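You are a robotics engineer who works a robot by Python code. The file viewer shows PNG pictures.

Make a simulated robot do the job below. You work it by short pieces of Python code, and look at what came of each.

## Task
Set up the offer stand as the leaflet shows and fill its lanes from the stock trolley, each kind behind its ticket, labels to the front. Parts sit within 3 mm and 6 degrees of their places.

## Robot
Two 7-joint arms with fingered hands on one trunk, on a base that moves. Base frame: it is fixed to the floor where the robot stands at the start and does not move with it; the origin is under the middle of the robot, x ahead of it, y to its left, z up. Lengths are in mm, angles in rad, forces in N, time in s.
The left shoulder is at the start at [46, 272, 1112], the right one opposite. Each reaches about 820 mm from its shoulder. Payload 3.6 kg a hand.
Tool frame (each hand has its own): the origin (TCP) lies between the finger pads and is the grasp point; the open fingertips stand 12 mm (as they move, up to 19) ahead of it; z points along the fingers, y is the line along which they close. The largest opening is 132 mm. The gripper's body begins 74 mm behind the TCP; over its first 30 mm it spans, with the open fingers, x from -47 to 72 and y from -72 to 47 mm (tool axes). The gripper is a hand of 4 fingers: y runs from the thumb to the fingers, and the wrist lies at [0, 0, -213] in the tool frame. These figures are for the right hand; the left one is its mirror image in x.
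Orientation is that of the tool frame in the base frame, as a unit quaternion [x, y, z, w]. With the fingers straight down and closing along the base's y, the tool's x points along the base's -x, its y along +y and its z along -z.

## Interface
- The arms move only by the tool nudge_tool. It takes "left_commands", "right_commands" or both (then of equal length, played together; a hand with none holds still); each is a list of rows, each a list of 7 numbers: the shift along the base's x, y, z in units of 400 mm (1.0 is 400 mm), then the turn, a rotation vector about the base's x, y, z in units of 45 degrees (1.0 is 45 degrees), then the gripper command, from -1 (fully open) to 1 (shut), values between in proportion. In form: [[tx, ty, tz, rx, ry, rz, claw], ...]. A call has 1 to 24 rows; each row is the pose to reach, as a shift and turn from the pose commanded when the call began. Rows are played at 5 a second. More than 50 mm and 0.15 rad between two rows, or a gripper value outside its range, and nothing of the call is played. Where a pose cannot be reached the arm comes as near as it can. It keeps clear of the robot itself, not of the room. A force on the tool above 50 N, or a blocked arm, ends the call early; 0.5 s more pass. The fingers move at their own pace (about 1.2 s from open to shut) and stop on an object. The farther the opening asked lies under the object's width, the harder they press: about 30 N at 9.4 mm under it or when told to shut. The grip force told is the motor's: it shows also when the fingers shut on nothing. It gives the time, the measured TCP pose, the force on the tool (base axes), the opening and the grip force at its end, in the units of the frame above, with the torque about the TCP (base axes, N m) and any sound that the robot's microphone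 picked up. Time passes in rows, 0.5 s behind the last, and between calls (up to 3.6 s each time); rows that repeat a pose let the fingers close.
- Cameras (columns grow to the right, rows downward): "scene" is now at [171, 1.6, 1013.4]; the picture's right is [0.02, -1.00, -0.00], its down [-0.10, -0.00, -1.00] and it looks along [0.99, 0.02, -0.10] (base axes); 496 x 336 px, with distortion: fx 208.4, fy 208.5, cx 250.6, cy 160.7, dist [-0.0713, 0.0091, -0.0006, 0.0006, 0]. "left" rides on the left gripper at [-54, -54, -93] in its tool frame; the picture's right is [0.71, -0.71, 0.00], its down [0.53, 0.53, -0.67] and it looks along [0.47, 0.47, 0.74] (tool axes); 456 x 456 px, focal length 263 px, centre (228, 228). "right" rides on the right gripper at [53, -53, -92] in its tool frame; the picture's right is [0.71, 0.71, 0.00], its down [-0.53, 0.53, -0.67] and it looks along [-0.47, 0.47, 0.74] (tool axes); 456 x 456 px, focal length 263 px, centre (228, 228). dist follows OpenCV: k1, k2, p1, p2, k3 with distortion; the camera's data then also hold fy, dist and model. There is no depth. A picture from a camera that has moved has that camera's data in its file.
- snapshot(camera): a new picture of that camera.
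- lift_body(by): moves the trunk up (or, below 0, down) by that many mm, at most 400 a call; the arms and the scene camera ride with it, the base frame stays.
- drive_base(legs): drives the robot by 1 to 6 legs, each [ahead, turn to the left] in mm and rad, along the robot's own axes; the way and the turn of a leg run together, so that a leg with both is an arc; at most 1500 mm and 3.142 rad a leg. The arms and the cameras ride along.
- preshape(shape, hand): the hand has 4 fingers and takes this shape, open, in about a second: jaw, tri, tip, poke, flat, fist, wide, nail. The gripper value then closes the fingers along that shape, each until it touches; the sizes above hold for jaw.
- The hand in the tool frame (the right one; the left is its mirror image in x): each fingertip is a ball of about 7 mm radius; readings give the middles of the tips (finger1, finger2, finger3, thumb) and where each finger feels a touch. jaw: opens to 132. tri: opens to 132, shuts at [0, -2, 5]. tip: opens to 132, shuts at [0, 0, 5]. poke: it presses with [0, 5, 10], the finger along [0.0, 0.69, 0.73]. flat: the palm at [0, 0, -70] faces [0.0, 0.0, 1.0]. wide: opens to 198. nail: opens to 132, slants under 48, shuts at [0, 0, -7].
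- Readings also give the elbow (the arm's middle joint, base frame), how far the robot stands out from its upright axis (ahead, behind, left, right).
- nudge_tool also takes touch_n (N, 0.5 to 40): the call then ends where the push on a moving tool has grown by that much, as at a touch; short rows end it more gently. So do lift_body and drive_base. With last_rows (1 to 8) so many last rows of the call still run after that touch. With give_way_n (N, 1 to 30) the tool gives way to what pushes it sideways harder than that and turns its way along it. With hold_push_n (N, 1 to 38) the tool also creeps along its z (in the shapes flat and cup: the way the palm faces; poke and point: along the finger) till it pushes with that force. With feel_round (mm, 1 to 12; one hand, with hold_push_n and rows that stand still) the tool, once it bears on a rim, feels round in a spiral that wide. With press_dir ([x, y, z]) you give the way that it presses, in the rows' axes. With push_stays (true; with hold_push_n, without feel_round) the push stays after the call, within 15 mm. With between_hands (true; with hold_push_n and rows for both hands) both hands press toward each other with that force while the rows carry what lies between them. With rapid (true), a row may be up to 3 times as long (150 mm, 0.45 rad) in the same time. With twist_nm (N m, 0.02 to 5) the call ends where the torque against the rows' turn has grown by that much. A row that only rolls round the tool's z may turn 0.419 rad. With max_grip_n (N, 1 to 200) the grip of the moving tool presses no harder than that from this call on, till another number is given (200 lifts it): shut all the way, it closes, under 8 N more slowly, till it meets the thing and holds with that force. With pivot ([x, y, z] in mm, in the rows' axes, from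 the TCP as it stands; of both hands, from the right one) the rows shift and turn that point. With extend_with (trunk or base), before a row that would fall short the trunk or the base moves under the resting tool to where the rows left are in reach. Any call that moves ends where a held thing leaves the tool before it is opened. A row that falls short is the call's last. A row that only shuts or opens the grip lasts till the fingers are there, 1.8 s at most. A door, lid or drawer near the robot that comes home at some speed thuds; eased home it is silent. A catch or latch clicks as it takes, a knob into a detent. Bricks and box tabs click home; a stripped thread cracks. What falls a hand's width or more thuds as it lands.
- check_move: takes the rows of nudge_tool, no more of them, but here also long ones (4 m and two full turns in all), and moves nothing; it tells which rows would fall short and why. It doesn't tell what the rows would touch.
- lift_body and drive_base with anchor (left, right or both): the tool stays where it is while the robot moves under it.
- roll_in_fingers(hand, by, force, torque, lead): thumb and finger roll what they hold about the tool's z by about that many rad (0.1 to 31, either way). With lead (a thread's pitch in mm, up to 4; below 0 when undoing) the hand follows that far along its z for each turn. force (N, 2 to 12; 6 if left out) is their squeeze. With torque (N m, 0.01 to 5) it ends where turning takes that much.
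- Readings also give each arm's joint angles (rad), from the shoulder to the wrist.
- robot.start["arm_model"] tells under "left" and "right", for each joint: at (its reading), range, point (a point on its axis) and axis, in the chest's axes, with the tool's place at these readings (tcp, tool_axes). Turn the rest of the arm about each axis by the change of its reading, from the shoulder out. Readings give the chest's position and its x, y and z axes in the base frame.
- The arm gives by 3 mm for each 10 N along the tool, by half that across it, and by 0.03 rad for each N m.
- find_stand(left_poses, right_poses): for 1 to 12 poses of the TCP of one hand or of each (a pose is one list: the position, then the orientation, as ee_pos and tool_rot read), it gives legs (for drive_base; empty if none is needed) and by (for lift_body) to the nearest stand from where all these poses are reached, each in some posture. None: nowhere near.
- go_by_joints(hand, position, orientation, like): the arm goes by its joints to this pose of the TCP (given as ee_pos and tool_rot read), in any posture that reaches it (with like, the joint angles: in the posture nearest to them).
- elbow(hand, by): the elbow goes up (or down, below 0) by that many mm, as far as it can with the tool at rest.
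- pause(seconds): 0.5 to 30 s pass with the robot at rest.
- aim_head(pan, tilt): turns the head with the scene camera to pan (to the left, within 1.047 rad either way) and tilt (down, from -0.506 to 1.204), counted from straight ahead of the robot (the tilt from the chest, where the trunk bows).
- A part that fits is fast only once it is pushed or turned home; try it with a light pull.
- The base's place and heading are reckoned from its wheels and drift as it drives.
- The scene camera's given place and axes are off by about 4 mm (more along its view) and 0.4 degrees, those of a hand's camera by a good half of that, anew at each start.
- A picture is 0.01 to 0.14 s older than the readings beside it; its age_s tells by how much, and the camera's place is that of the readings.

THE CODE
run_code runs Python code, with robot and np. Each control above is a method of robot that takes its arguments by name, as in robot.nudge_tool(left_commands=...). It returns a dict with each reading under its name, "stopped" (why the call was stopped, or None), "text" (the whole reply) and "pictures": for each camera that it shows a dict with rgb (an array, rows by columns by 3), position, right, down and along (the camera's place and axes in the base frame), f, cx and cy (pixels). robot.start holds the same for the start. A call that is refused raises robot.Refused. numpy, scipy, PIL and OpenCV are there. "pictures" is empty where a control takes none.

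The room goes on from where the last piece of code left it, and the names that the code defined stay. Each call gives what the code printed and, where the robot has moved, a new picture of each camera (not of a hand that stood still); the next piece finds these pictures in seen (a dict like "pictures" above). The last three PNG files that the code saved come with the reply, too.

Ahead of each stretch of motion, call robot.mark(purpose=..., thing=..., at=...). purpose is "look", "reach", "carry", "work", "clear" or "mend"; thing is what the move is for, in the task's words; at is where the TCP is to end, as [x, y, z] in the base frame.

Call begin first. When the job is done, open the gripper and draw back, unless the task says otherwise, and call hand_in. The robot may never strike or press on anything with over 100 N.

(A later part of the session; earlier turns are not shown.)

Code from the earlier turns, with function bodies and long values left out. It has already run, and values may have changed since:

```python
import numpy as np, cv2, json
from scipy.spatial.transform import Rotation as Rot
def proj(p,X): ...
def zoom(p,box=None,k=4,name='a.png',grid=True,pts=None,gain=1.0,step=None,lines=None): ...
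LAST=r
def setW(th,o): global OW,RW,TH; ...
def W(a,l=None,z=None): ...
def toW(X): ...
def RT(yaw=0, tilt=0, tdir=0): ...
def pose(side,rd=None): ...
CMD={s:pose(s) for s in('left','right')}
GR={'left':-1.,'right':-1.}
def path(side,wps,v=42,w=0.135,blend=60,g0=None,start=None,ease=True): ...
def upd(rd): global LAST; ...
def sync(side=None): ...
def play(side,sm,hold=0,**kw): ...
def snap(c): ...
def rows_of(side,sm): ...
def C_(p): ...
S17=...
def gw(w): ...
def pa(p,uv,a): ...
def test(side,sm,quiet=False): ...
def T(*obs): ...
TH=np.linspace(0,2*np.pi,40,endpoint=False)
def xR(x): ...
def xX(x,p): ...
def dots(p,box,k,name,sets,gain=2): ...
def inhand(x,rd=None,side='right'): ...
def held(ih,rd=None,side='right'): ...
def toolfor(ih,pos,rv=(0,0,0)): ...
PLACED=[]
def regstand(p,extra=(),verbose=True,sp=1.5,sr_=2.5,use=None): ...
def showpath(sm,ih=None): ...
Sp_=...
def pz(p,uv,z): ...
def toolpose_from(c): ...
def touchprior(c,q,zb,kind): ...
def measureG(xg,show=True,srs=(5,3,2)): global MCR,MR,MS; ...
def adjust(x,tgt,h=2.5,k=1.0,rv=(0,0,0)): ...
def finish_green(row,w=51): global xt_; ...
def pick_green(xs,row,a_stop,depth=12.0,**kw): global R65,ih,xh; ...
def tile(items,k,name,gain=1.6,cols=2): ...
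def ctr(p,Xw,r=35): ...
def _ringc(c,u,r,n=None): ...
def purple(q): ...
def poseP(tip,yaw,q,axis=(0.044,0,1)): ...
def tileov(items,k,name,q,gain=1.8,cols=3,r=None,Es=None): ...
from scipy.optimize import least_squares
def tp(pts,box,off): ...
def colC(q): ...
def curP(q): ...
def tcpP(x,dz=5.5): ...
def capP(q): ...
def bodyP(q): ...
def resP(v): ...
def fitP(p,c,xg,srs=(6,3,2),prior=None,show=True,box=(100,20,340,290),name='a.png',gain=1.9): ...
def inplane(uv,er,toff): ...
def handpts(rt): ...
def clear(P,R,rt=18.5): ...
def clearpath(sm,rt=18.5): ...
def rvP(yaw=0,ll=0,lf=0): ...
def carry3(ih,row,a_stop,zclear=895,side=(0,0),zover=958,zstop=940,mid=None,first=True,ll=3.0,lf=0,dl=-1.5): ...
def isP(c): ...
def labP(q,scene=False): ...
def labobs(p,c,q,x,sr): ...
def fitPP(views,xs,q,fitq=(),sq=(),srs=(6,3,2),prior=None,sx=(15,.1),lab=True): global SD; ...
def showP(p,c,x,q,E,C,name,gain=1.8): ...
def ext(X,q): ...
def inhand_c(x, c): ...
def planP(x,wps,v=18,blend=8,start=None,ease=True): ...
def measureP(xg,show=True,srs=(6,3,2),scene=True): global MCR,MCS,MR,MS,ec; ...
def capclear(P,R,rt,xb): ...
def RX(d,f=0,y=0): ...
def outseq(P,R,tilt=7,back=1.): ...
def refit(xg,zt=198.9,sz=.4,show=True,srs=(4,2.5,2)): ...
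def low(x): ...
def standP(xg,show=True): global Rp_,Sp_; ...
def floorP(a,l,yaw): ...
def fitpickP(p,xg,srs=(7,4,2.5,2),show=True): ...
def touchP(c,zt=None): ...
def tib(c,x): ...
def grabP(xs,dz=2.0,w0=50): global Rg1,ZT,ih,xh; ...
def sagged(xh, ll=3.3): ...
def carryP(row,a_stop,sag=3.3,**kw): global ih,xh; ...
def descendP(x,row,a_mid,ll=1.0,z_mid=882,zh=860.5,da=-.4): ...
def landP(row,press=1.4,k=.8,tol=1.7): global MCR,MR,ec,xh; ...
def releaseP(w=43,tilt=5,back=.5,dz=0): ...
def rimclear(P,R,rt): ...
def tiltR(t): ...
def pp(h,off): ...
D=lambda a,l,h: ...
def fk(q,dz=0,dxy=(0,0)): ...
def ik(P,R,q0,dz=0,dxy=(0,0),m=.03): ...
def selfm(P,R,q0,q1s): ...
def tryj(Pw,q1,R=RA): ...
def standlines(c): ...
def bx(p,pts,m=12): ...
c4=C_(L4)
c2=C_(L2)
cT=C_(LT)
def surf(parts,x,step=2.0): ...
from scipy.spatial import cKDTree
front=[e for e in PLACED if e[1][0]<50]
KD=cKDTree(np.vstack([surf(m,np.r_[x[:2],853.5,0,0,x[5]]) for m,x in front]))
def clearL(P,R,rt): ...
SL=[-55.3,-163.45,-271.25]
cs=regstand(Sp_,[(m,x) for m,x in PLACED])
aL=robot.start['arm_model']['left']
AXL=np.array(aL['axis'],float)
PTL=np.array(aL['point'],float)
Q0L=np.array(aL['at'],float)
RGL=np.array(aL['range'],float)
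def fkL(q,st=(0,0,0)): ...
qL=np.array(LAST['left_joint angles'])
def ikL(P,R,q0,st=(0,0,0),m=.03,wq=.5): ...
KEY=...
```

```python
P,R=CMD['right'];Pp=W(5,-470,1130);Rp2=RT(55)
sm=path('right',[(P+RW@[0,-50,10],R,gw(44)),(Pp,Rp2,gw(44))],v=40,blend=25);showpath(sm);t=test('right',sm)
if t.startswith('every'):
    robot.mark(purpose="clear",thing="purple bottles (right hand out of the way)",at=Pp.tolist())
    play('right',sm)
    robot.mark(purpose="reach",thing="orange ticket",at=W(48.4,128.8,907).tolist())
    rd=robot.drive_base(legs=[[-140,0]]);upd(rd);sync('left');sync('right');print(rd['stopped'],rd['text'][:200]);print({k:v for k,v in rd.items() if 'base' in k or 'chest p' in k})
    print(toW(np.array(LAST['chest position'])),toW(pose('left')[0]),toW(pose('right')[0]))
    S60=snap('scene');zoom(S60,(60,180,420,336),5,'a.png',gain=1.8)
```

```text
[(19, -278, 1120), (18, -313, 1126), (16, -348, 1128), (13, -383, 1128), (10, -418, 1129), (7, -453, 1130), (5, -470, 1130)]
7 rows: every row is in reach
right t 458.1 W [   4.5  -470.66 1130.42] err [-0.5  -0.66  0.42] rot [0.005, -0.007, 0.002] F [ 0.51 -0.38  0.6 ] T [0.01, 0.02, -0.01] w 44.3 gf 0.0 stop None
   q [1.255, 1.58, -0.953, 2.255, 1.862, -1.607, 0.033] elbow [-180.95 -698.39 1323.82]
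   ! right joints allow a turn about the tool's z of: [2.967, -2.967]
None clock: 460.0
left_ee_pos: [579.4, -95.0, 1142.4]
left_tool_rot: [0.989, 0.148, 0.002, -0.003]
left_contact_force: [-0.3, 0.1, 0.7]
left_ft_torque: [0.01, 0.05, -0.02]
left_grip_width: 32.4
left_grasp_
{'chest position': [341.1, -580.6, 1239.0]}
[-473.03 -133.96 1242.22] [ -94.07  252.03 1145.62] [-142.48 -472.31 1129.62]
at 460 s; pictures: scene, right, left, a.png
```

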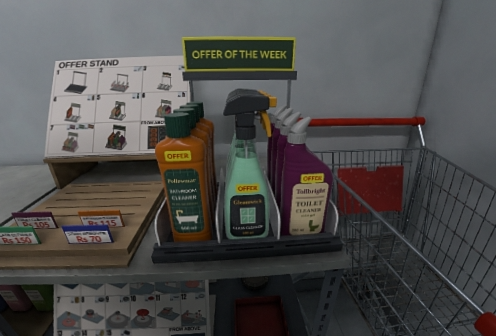

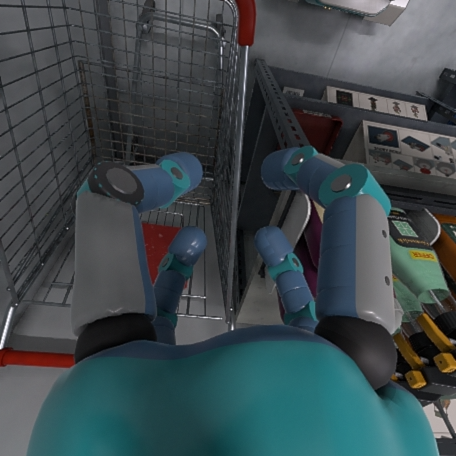

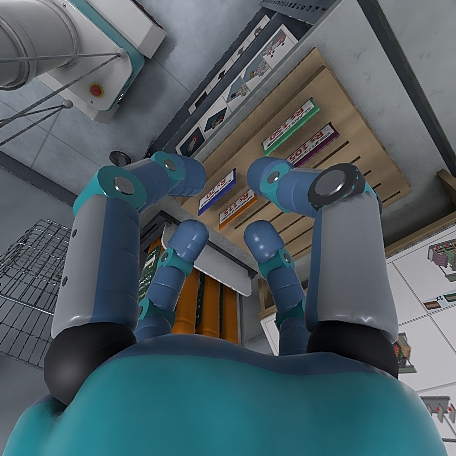

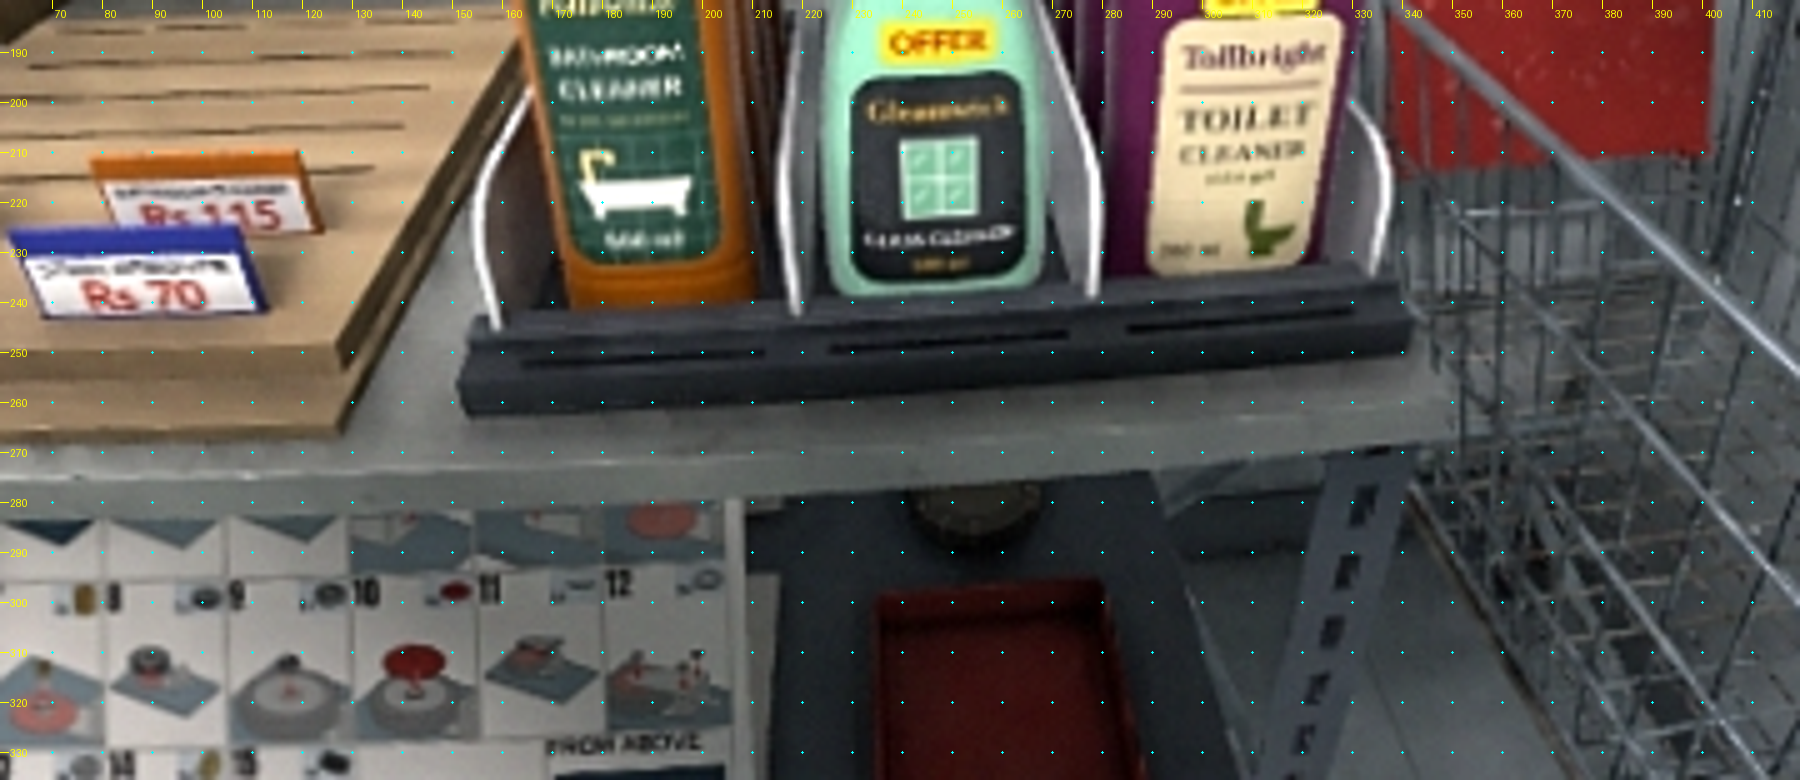

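```python
dots(S60,(140,215,350,270),8,'a.png',[(standlines(C_(S60)),'yellow')],gain=2.2)
for k in('S16','S17','S18','S19'):
    v=globals()[k];print(k,toW(pose('left',v['rd'])[0]),v['rd']['left_grip_width'],v['rd']['left_fingertips'])
zoom(S17,(190,20,320,150),9,'b.png',gain=1.6)
L42=snap('left');c=C_(L42)
def box(x,L=82.5,H=50,t=3.): return np.array([[sx*t/2,sy*L/2,z] for sx in(-1,1) for sy in(-1,1) for z in(0,H)])
TK={'or':np.array([48.4,128.8,864,0,0,0]),'pu':np.array([48.1,269.2,864,0,0,0]),'gr':np.array([3.4,268.8,864,0,0,0]),'bl':np.array([2.9,129,864,0,0,0])}
dots(L42,(180,80,360,240),6,'c.png',[(proj(c,xX(x,box(x)[1::2])),'cyan') for x in TK.values()],gain=1.3)
```

```text
S16 [162.26 198.69 947.52] 24.1 [[-18.4, 0.2, 5.1], [-0.7, 18.2, 5.1], [18.1, 0.0, 5.4], [-0.5, -18.6, 5.1]]
S17 [ 111.16 -218.73  953.42] 6.6 [[-7.2, 0.4, 5.9], [1.0, 7.5, 5.1], [6.8, -0.8, 3.9], [-0.5, -8.2, 4.1]]
S18 [ 110.91 -218.54  942.32] 6.7 [[-7.2, 0.4, 5.9], [1.0, 7.5, 5.1], [6.8, -0.8, 3.9], [-0.5, -8.2, 4.1]]
S19 [ 111.54 -220.12  930.32] 6.8 [[-7.2, 0.4, 5.9], [1.0, 7.5, 5.1], [6.8, -0.8, 3.9], [0.0, -6.5, 3.2]]
at 460 s; pictures: a.png, b.png, c.png
```

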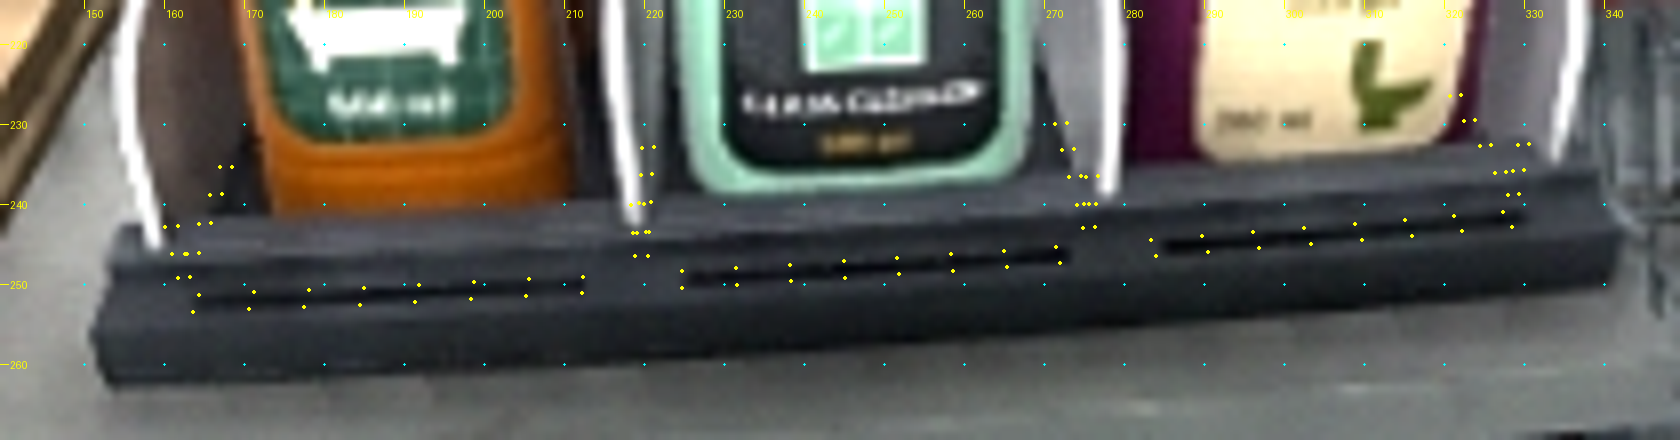

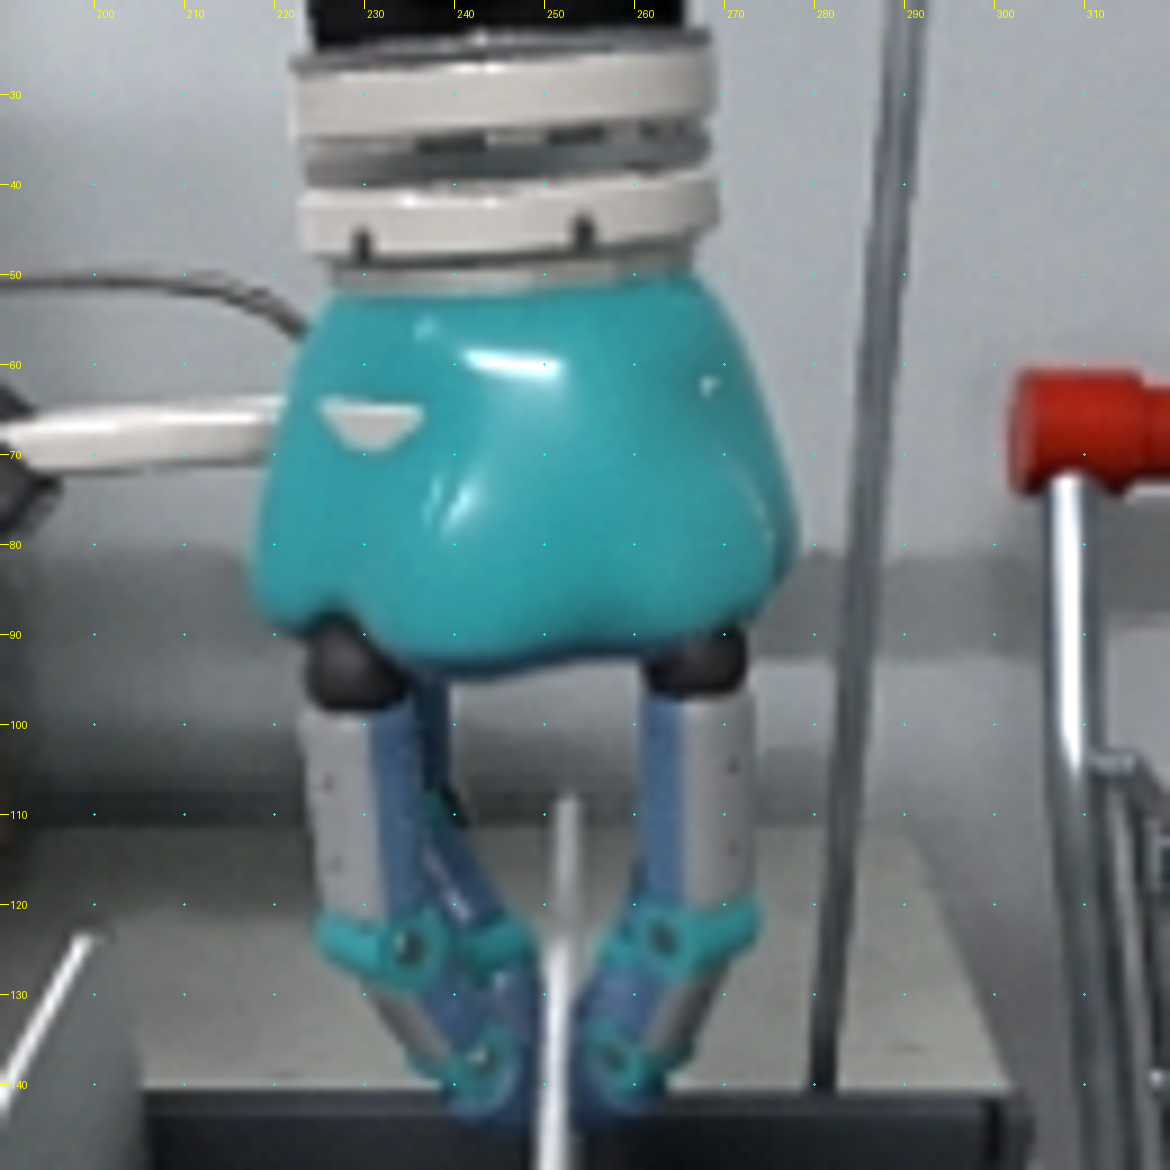

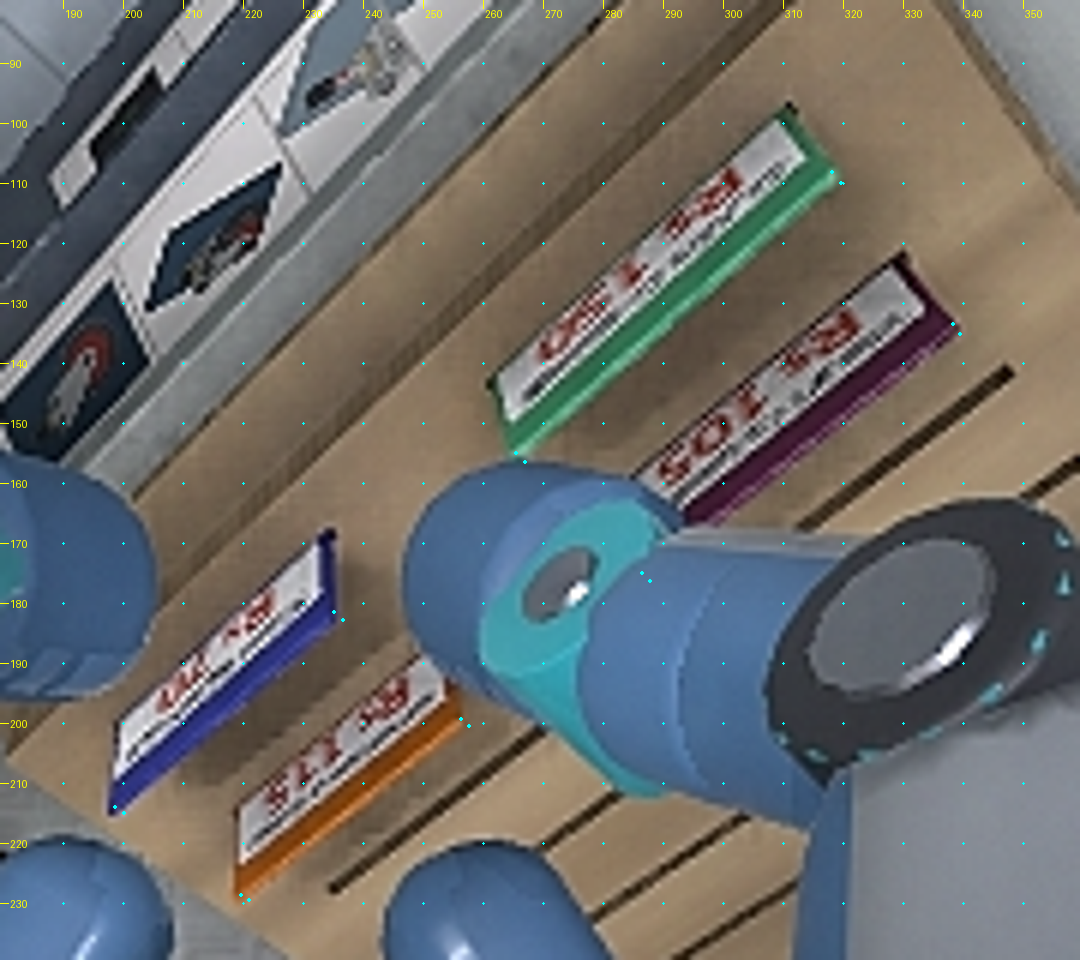

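```python
def boxclear(P,R,rt,x,L=82.5,H=50,t=3.):
    S=handpts(rt);S[:,0]*=-1;S[18:27,3]=7;X=(P+S[:,:3]@R.T-W(x[:3]))@xR(x);lo=np.array([-t/2,-L/2,0]);hi=np.array([t/2,L/2,H])
    return round(float((np.linalg.norm(np.maximum(0,np.maximum(lo-X,X-hi)),axis=1)-S[:,3]).min()),1)
def tcpT(x,R,depth=10,dl=0): return xX(x,[0,dl,50-depth])-4.8*R[:,2]
for t_ in (16,19,22):
    R=RT(225,t_,0)
    for depth in (8,10):
        P=tcpT(TK['or'],R,depth);print(t_,depth,[(w,boxclear(P,R,w/2+7,TK['bl']),boxclear(P,R,w/2+7,TK['or'])) for w in(18,20,24)],'place',[(clearL(tcpT(np.array([-17.9,l,853.5,0,0,0]),R,depth),R,11)[0],clearL(tcpT(np.array([-17.9,l,853.5,0,0,0]),R,depth),R,14.5)[0]) for l in SL])
```

```text
16 8 [(18, 7.9, 1.7), (20, 7.4, 2.4), (24, 6.3, 3.8)] place [(4.5, 3.0), (3.1, 1.6), (1.4, 0.2)]
16 10 [(18, 6.7, 1.7), (20, 6.3, 2.4), (24, 5.3, 3.8)] place [(4.5, 3.0), (3.0, 1.6), (1.4, 0.2)]
19 8 [(18, 6.2, 1.5), (20, 5.7, 2.1), (24, 4.7, 3.5)] place [(5.6, 4.0), (4.5, 2.7), (3.7, 1.9)]
19 10 [(18, 5.0, 1.5), (20, 4.5, 2.1), (24, 3.5, 3.5)] place [(5.6, 4.0), (4.5, 2.7), (3.7, 1.9)]
22 8 [(18, 4.4, 1.2), (20, 3.9, 1.9), (24, 2.9, 3.2)] place [(6.6, 5.1), (5.5, 3.7), (4.7, 3.0)]
22 10 [(18, 3.2, 1.2), (20, 2.7, 1.9), (24, 1.8, 3.2)] place [(6.6, 5.1), (5.6, 3.8), (4.7, 3.0)]
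at 460 s; pictures: none, as the robot has not moved
```

```python
TT=18;Rt_=RT(225,TT,0);Pg=tcpT(TK['or'],Rt_,9.5);Ppre=Pg+[0,0,25];P0,R0=CMD['left']
sm=path('left',[(Ppre+RW@[-22,14,65],Rt_,gw(22)),(Ppre,Rt_,gw(22))],v=[40,26],blend=45);showpath(sm);t=test('left',sm+[(Pg,Rt_,gw(22))])
if t.startswith('every'):
    robot.mark(purpose="reach",thing="orange ticket",at=Pg.tolist())
    play('left',sm,hold=1)
    L43=snap('left');c=C_(L43)
    def boxpts(c,x,z0=11.5):
        B=box(x);B[::2,2]=z0;E=[(i,j) for i in range(8) for j in range(i) if (B[i]!=B[j]).sum()==1]
        return proj(c,xX(x,np.vstack([np.linspace(B[i],B[j],max(2,int(np.linalg.norm(B[i]-B[j])/5))) for i,j in E])))
    dots(L43,(140,40,320,280),5,'a.png',[(boxpts(c,TK[k]),'cyan') for k in('or','bl')],gain=1.2)
```

```text
[(-84, 243, 1134), (-65, 226, 1110), (-46, 208, 1086), (-27, 190, 1063), (-8, 173, 1039), (11, 156, 1015), (25, 144, 992), (35, 136, 970), (43, 131, 946), (47, 129, 934)]
11 rows: every row is in reach
left t 462.4 W [ 45.85 129.71 935.32] err [-1.07  0.91  1.25] rot [0.0, 0.002, 0.004] F [ 0.28 -0.09 -0.5 ] T [-0.02, 0.02, -0.01] w 20.4 gf 0.0 stop None
   q [1.243, 1.023, -1.452, 1.752, -1.97, 1.103, 1.902] elbow [-193.18  343.34 1230.92]
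   ! left joints allow a turn about the tool's z of: [5.061, -1.222]
at 462 s; pictures: scene, left, a.png
```

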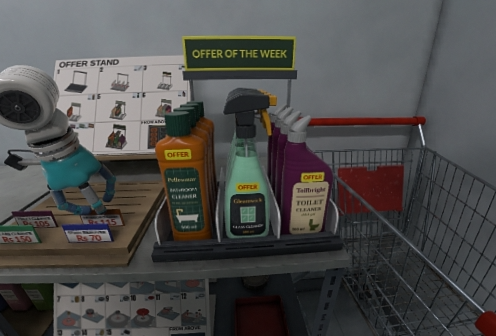

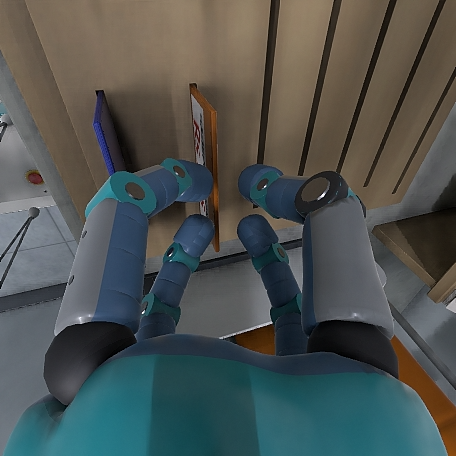

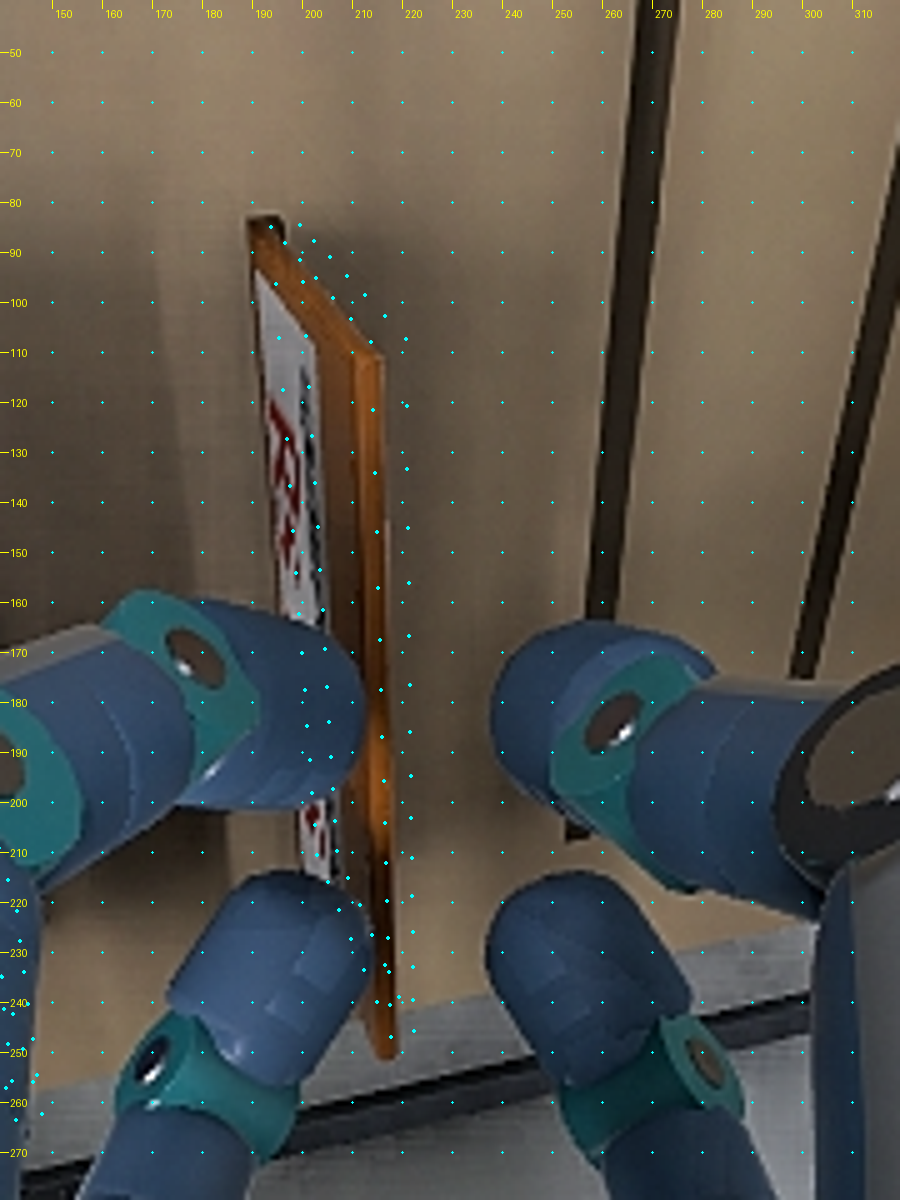

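```python
TL,TH_,TT_=82.5,50.,3.
def fitT(obs,x0,prior=None,dims=None,verbose=True):
    # obs: (cam, kind, model point(s) in units (t/2, L/2, H), uv, sigma)
    def f(v):
        L,H,t=(v[6:9] if dims else (TL,TH_,TT_));x=v[:6];sc=np.array([t/2,L/2,H]);r=[]
        for c,kind,d,uv,sg in obs:
            X=xX(x,np.atleast_2d(d)*sc);u=proj(c,X)
            if kind=='p': r+=list((u[0]-uv)/sg)
            else:
                e=u[1]-u[0];r+=list(((np.atleast_2d(uv)-u[0])@np.array([-e[1],e[0]])/np.linalg.norm(e))/sg)
        r+=list((x[:3]-x0[:3])/10)+list((x[3:]-x0[3:])/.2)
        if dims: r+=list((v[6:9]-[TL,TH_,TT_])/dims)
        if prior: r+=list(prior(x))
        return np.array(r)
    s=least_squares(f,np.r_[x0,[TL,TH_,TT_]] if dims else np.array(x0,float),x_scale=[1,1,1,.01,.01,.01]+([1,1,1] if dims else []));sd=np.sqrt(np.diag(np.linalg.inv(s.jac.T@s.jac)))
    if verbose: print('ticket',s.x[:3].round(2),'rot(deg)',np.degrees(s.x[3:6]).round(2),s.x[6:].round(2),'sd',sd[:3].round(2),np.degrees(sd[3:6]).round(2),'res',s.fun[:-6].round(1))
    return s.x[:6]
c=C_(L43)
xk=fitT([(c,'p',(-1,1,1),(210.5,111),.7),(c,'p',(1,1,1),(216.6,110.5),.7),(c,'p',(-1,-1,1),(214.6,251),.7),(c,'p',(1,-1,1),(219,251),.7),(c,'p',(0,1.035,.23),(192.7,82.6),.7)],TK['or'],prior=lambda x:np.r_[x[3]/.003,x[4]/.03,x[5]/.01])
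print(toW(xX(xk,[0,0,50])),pz(c,(189,82.7),876),pz(c,(196.3,82.5),876))
```

```text
ticket [ 45.51 129.03 867.53] rot(deg) [ 0.06  0.08 -0.27] [] sd [0.49 0.33 0.6 ] [0.16 0.58 0.24] res [-0.9 -0.2  0.6 -0.5 -0.1  0.8  0.3 -0.7  0.1  0.8 -0.3  0.   0.4]
[ 45.58 128.98 917.53] [ 44.4  171.34 876.  ] [ 48.2  171.19 876.  ]
at 462 s; pictures: none, as the robot has not moved
```

```python
def pickT(xk,R,depth=9.5,fN=6,w=22):
    Pg=tcpT(xk,R,depth);err=pose('left')[0]-CMD['left'][0];Pc=Pg-.6*err;P0=CMD['left'][0]
    n=int(np.ceil((P0[2]-Pc[2])/5));sm=[(np.r_[Pc[:2],z],R,gw(w)) for z in np.linspace(P0[2],Pc[2],n+1)[1:]]
    if not play('left',sm,touch_n=2.5): return False
    print('want',toW(Pg))
    return play('left',[(Pc,R,gw(12))]+[(Pc,R,1.)]*4,max_grip_n=fN)
ok=pickT(xk,Rt_);print(LAST['left_fingertips'])
L44=snap('left');c=C_(L44);dots(L44,(150,50,310,290),5,'a.png',[(boxpts(c,xk),'cyan')],gain=1.3)
```

```text
left t 463.8 W [ 44.34 128.63 912.02] err [-0.39  0.18  0.18] rot [-0.002, 0.004, -0.005] F [-0.38  0.76  0.1 ] T [0.0, -0.02, -0.01] w 20.4 gf 0.0 stop None
   q [1.204, 1.0, -1.464, 1.731, -2.011, 1.072, 1.908] elbow [-193.74  338.79 1220.72]
   ! left joints allow a turn about the tool's z of: [5.236, -1.92]
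want [ 44.09 128.99 912.59]
left t 465.8 W [ 43.92 128.97 912.02] err [-0.8   0.53  0.18] rot [-0.0, 0.003, -0.003] F [-0.67  0.54 -0.4 ] T [0.04, 0.05, 0.0] w 14.4 gf 6.6 stop None
   q [1.204, 1.0, -1.464, 1.731, -2.009, 1.073, 1.906] elbow [-193.74  338.79 1220.72]
   ! left_touch: [[-7.5, -3.4, 8.3], [3.7, 8.4, 9.1], [7.0, 2.5, 1.8], [-3.1, -7.0, 2.1]]
   ! left joints allow a turn about the tool's z of: [5.236, -1.92]
[[-9.6, 0.5, 2.7], [-0.5, 9.4, 2.3], [9.9, -0.1, 2.9], [-0.2, -9.7, 3.3]]
at 466 s; pictures: scene, left, a.png
```

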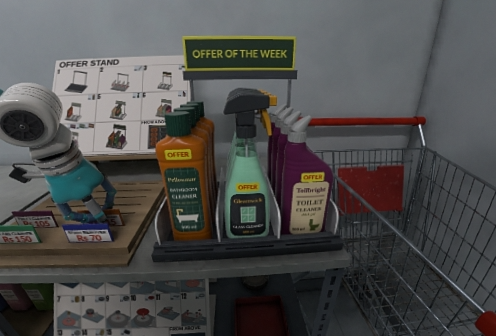

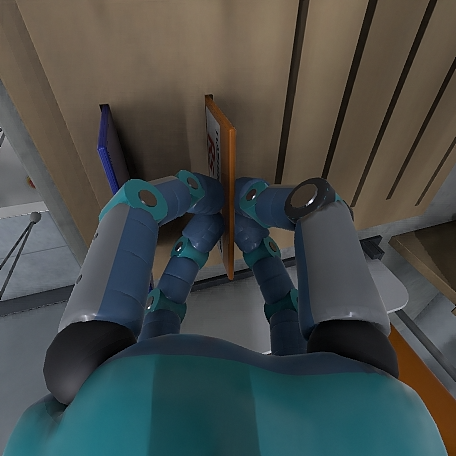

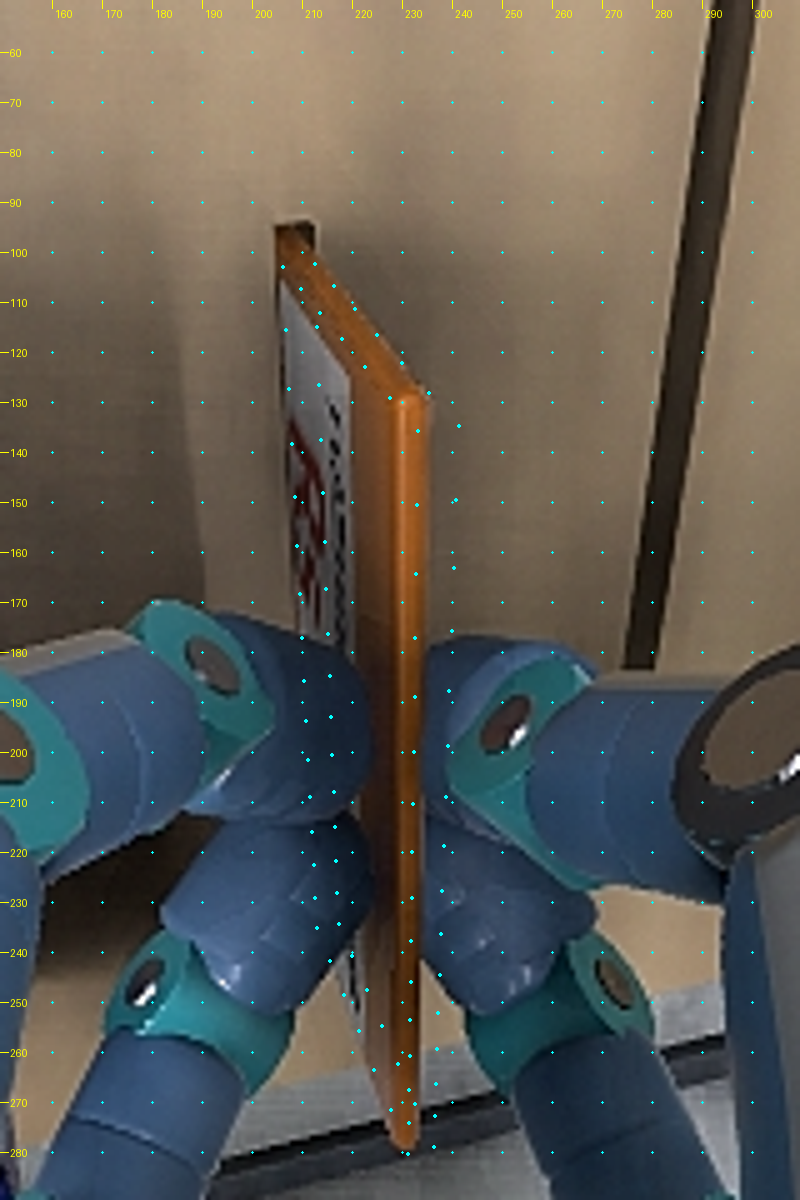

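```python
robot.mark(purpose="carry",thing="orange ticket",at=W(-19.5,SL[0],898).tolist())
P,R=CMD['left'];sm=[(P+[0,0,z],R,1.) for z in(3,8,14,22,32)]
play('left',sm);print(LAST['left_fingertips'])
L45=snap('left');S61=snap('scene');zoom(L45,(170,50,290,290),6,'a.png',gain=1.3);zoom(S61,(50,160,150,250),8,'b.png',gain=1.5)
```

```text
left t 467.3 W [ 43.96 129.07 943.02] err [-0.77  0.62 -0.82] rot [0.0, 0.0, -0.0] F [-0.44 -0.7   0.5 ] T [-0.03, -0.0, -0.01] w 13.8 gf 6.3 stop None
   q [1.265, 1.042, -1.463, 1.775, -1.951, 1.107, 1.901] elbow [-195.17  344.   1240.12]
   ! left_touch: [[-6.2, -3.3, 3.5], [2.7, 6.3, 2.5], [6.3, 3.1, 3.2], [-3.7, -5.8, 3.5]]
   ! left joints allow a turn about the tool's z of: [5.061, -1.222]
[[-10.0, -0.5, 2.3], [-0.6, 9.3, 2.1], [9.0, 0.0, 2.4], [-0.2, -9.7, 3.3]]
at 467 s; pictures: scene, left, a.png, b.png
```

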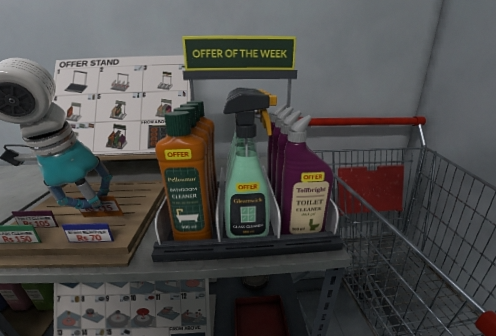

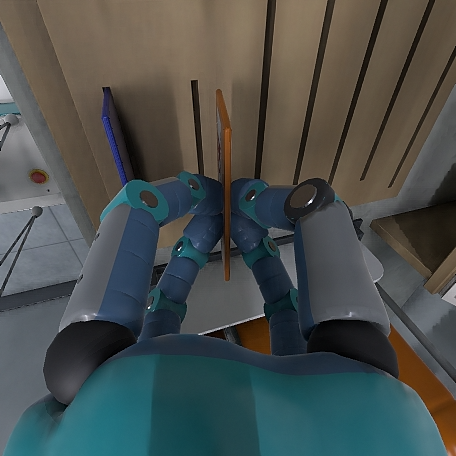

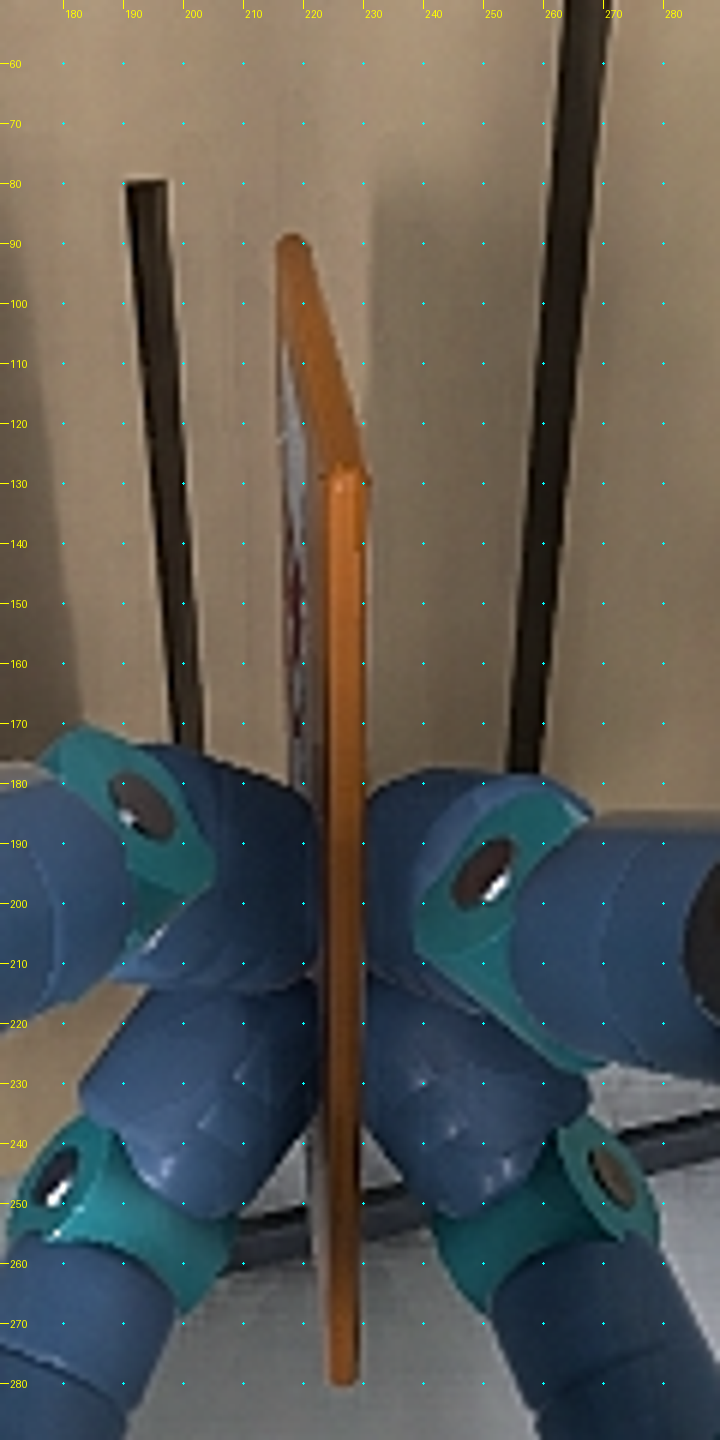

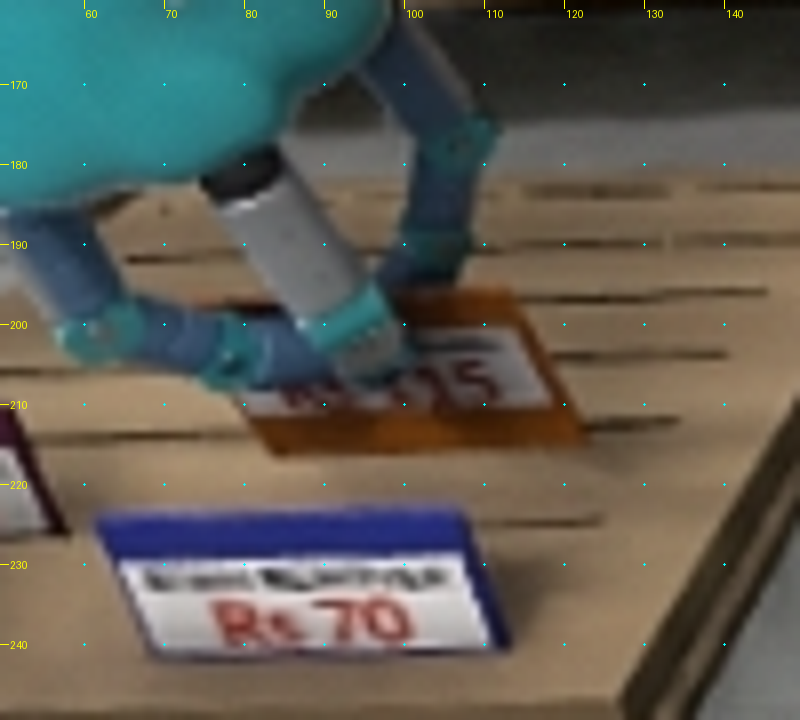

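```python
c5=C_(L45);cs=C_(S61)
ob=[(c5,'p',(-1,1,1),(223.3,127.3),.6),(c5,'p',(1,1,1),(230.7,127.3),.6),(c5,'p',(-1,-1,1),(224.3,280.3),.6),(c5,'p',(1,-1,1),(229.2,280.3),.6),(c5,'p',(-1,1,0),(215.7,88.6),.6),(c5,'p',(1,1,0),(220.8,88.6),.6)]
tc=np.array(LAST['left_touch']);Pm,Rm=pose('left')
xg=np.r_[47,129,896,0,-.2,0]
def tpr(x): return [((Pm+tc@Rm.T-W(x[:3]))@xR(x))[:,0].mean()/.4]
xk1=fitT(ob,xg,dims=[.7,4,.4],prior=tpr)
print('scene corners',proj(cs,xX(xk1,[[-1.5,-41.2,50],[-1.5,-41.2,0],[-1.5,41.2,0]])),'seen',(113.5,195.7),(123.5,215),(83.5,216.3))
print('touch in ticket',((Pm+tc@Rm.T-W(xk1[:3]))@xR(xk1)).round(1))
print('slot end by two views',T((C_(L43),(192.7,82.6)),(C_(L44),(208.5,94.3))),T((C_(L44),(208.5,94.3)),(c5,(193.9,79.4))))
print('top near by two views',T((C_(L43),(213.5,110.7)),(C_(L44),(231.7,127.5))),'far',T((C_(L43),(216.8,251)),(C_(L44),(230.6,279.5))))
```

```text
ticket [ 53.65 130.55 895.74] rot(deg) [ -1.26 -13.    -0.46] [82.8  53.44  2.66] sd [1.17 1.26 4.1 ] [0.68 0.31 0.23] res [-0.   0.2  0.6 -0.2  0.7  0.1  0.6 -0.4 -0.   0.2  0.4  0.   0.7  0.2 -0.  -0.1]
scene corners [[111.36 197.43]
 [121.13 215.18]
 [ 81.81 216.67]] seen (113.5, 195.7) (123.5, 215) (83.5, 216.3)
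touch in ticket [[-0.6  4.2 44.7]
 [-1.1 -8.9 45.3]
 [ 3.8 -9.1 45.1]
 [ 2.9  4.2 45. ]]
slot end by two views (array([ 50.14, 167.76, 858.73]), [[0.6, -1.0], [-0.7, 1.1]]) (array([ 45.95, 172.99, 876.76]), [[-0.4, 0.5], [0.3, -0.4]])
top near by two views (array([ 55.92, 158.07, 880.48]), [[0.3, -0.3], [-0.3, 0.4]]) far (array([ 45.52,  83.7 , 913.91]), [[-1.1, 0.4], [1.2, -0.5]])
at 467 s; pictures: none, as the robot has not moved
```

```python
TL,TH_,TT_=82.7,54.,2.8
xk1=fitT(ob,xg,prior=tpr);ihT=inhand(xk1,side='left')
def toolT(ihT,pos,lean=None,R=None):
    # tool pose that puts the foot at pos with the ticket square to the slot, keeping the hand's tilt
    x=held(ihT,side='left');rv=np.array([0,x[4] if lean is None else -np.radians(lean),0]);return toolfor(ihT,pos,rv)
def carryT(k,h=5.,via=None):
    Ph,Rh=toolT(ihT,(-17.9+.2,SL[k],865.5+h));P0,R0=CMD['left'];p0=toW(P0);ph=toW(Ph)
    wps=via or [(W(p0[0]-8,p0[1]-8,982),R0,1.),(W(-50,min(p0[1]-60,70),978),Rh,1.)]
    wps=wps+[(W(ph[0]-18,ph[1]+14,ph[2]+24),Rh,1.),(Ph,Rh,1.)]
    sm=path('left',wps,v=[24]+[38]*(len(wps)-2)+[14],blend=[22]+[35]*(len(wps)-3)+[16]);print([toW(P+R@ihT[0]).round().tolist() for P,R,_ in sm]);print([min(clearL(P,R,10)) for P,R,_ in sm]);t=test('left',sm)
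    return sm if t.startswith('every') else None
sm=carryT(0)
```

```text
ticket [ 53.81 130.43 895.15] rot(deg) [ -1.37 -13.02  -0.48] [] sd [0.26 0.28 0.39] [0.21 0.27 0.19] res [-0.4  0.2  0.9 -0.2  0.5  0.1  0.8 -0.5 -0.3  0.2  0.6  0.   0.7]
[[52.0, 128.0, 907.0], [45.0, 122.0, 927.0], [18.0, 105.0, 933.0], [-12.0, 87.0, 931.0], [-35.0, 62.0, 927.0], [-38.0, 29.0, 917.0], [-37.0, -5.0, 906.0], [-34.0, -38.0, 894.0], [-28.0, -47.0, 885.0], [-21.0, -53.0, 875.0], [-18.0, -55.0, 870.0]]
[97.7, 92.6, 82.1, 70.9, 59.8, 42.8, 31.6, 28.3, 23.5, 17.5, 13.6]
11 rows: every row is in reach
at 467 s; pictures: scene
```

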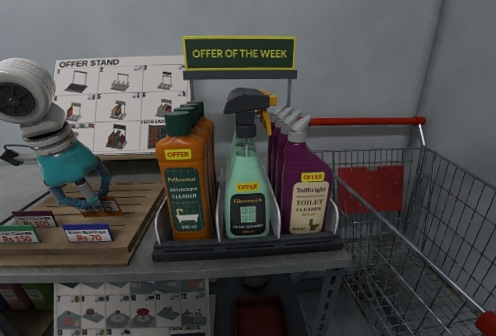

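```python
play('left',sm,hold=1)
def lookT(k,box=(150,40,300,300),sb=None):
    global LL,SS,cL,cSc
    LL=snap('left');SS=snap('scene');cL=C_(LL);cSc=C_(SS);x=held(ihT,side='left')
    B=np.array([[sx*TT_/2,sy*TL/2,z] for sx in(-1,1) for sy in(-1,1) for z in(0,TH_)])
    S_=np.array([W(-17.9+s*1.8,l+e*43,865.5) for l in SL for s in(-1,1) for e in(-1,1)])
    dots(LL,box,6,'a.png',[(proj(cL,xX(x,B)),'cyan'),(proj(cL,S_),'yellow')],gain=1.8)
    u=proj(cSc,W(-17.9,SL[k],885)[None])[0].astype(int);dots(SS,(u[0]-45,u[1]-35,u[0]+45,u[1]+30),10,'b.png',[(proj(cSc,xX(x,B)),'cyan'),(proj(cSc,S_),'yellow')],gain=1.8)
    print('expected',x[:3],np.degrees(x[3:]))
lookT(0)
```

```text
left t 470.2 W [-28.29 -58.42 919.32] err [-0.76 -0.57  1.  ] rot [0.003, -0.002, -0.005] F [-0.85 -0.35  0.4 ] T [-0.02, -0.02, -0.01] w 13.9 gf 5.7 stop None
   q [1.316, 0.557, -1.494, 1.806, -2.129, 1.367, 2.398] elbow [-133.53  213.07 1197.62]
   ! left_touch: [[-5.1, -2.5, 3.0], [3.1, 5.5, 3.3], [5.8, 2.3, 2.5], [-2.8, -5.8, 2.9]]
   ! left joints allow a turn about the tool's z of: [5.76, -1.222]
expected [-18.33 -55.76 871.53] [  0.15 -13.16  -0.31]
at 470 s; pictures: scene, left, a.png, b.png
```

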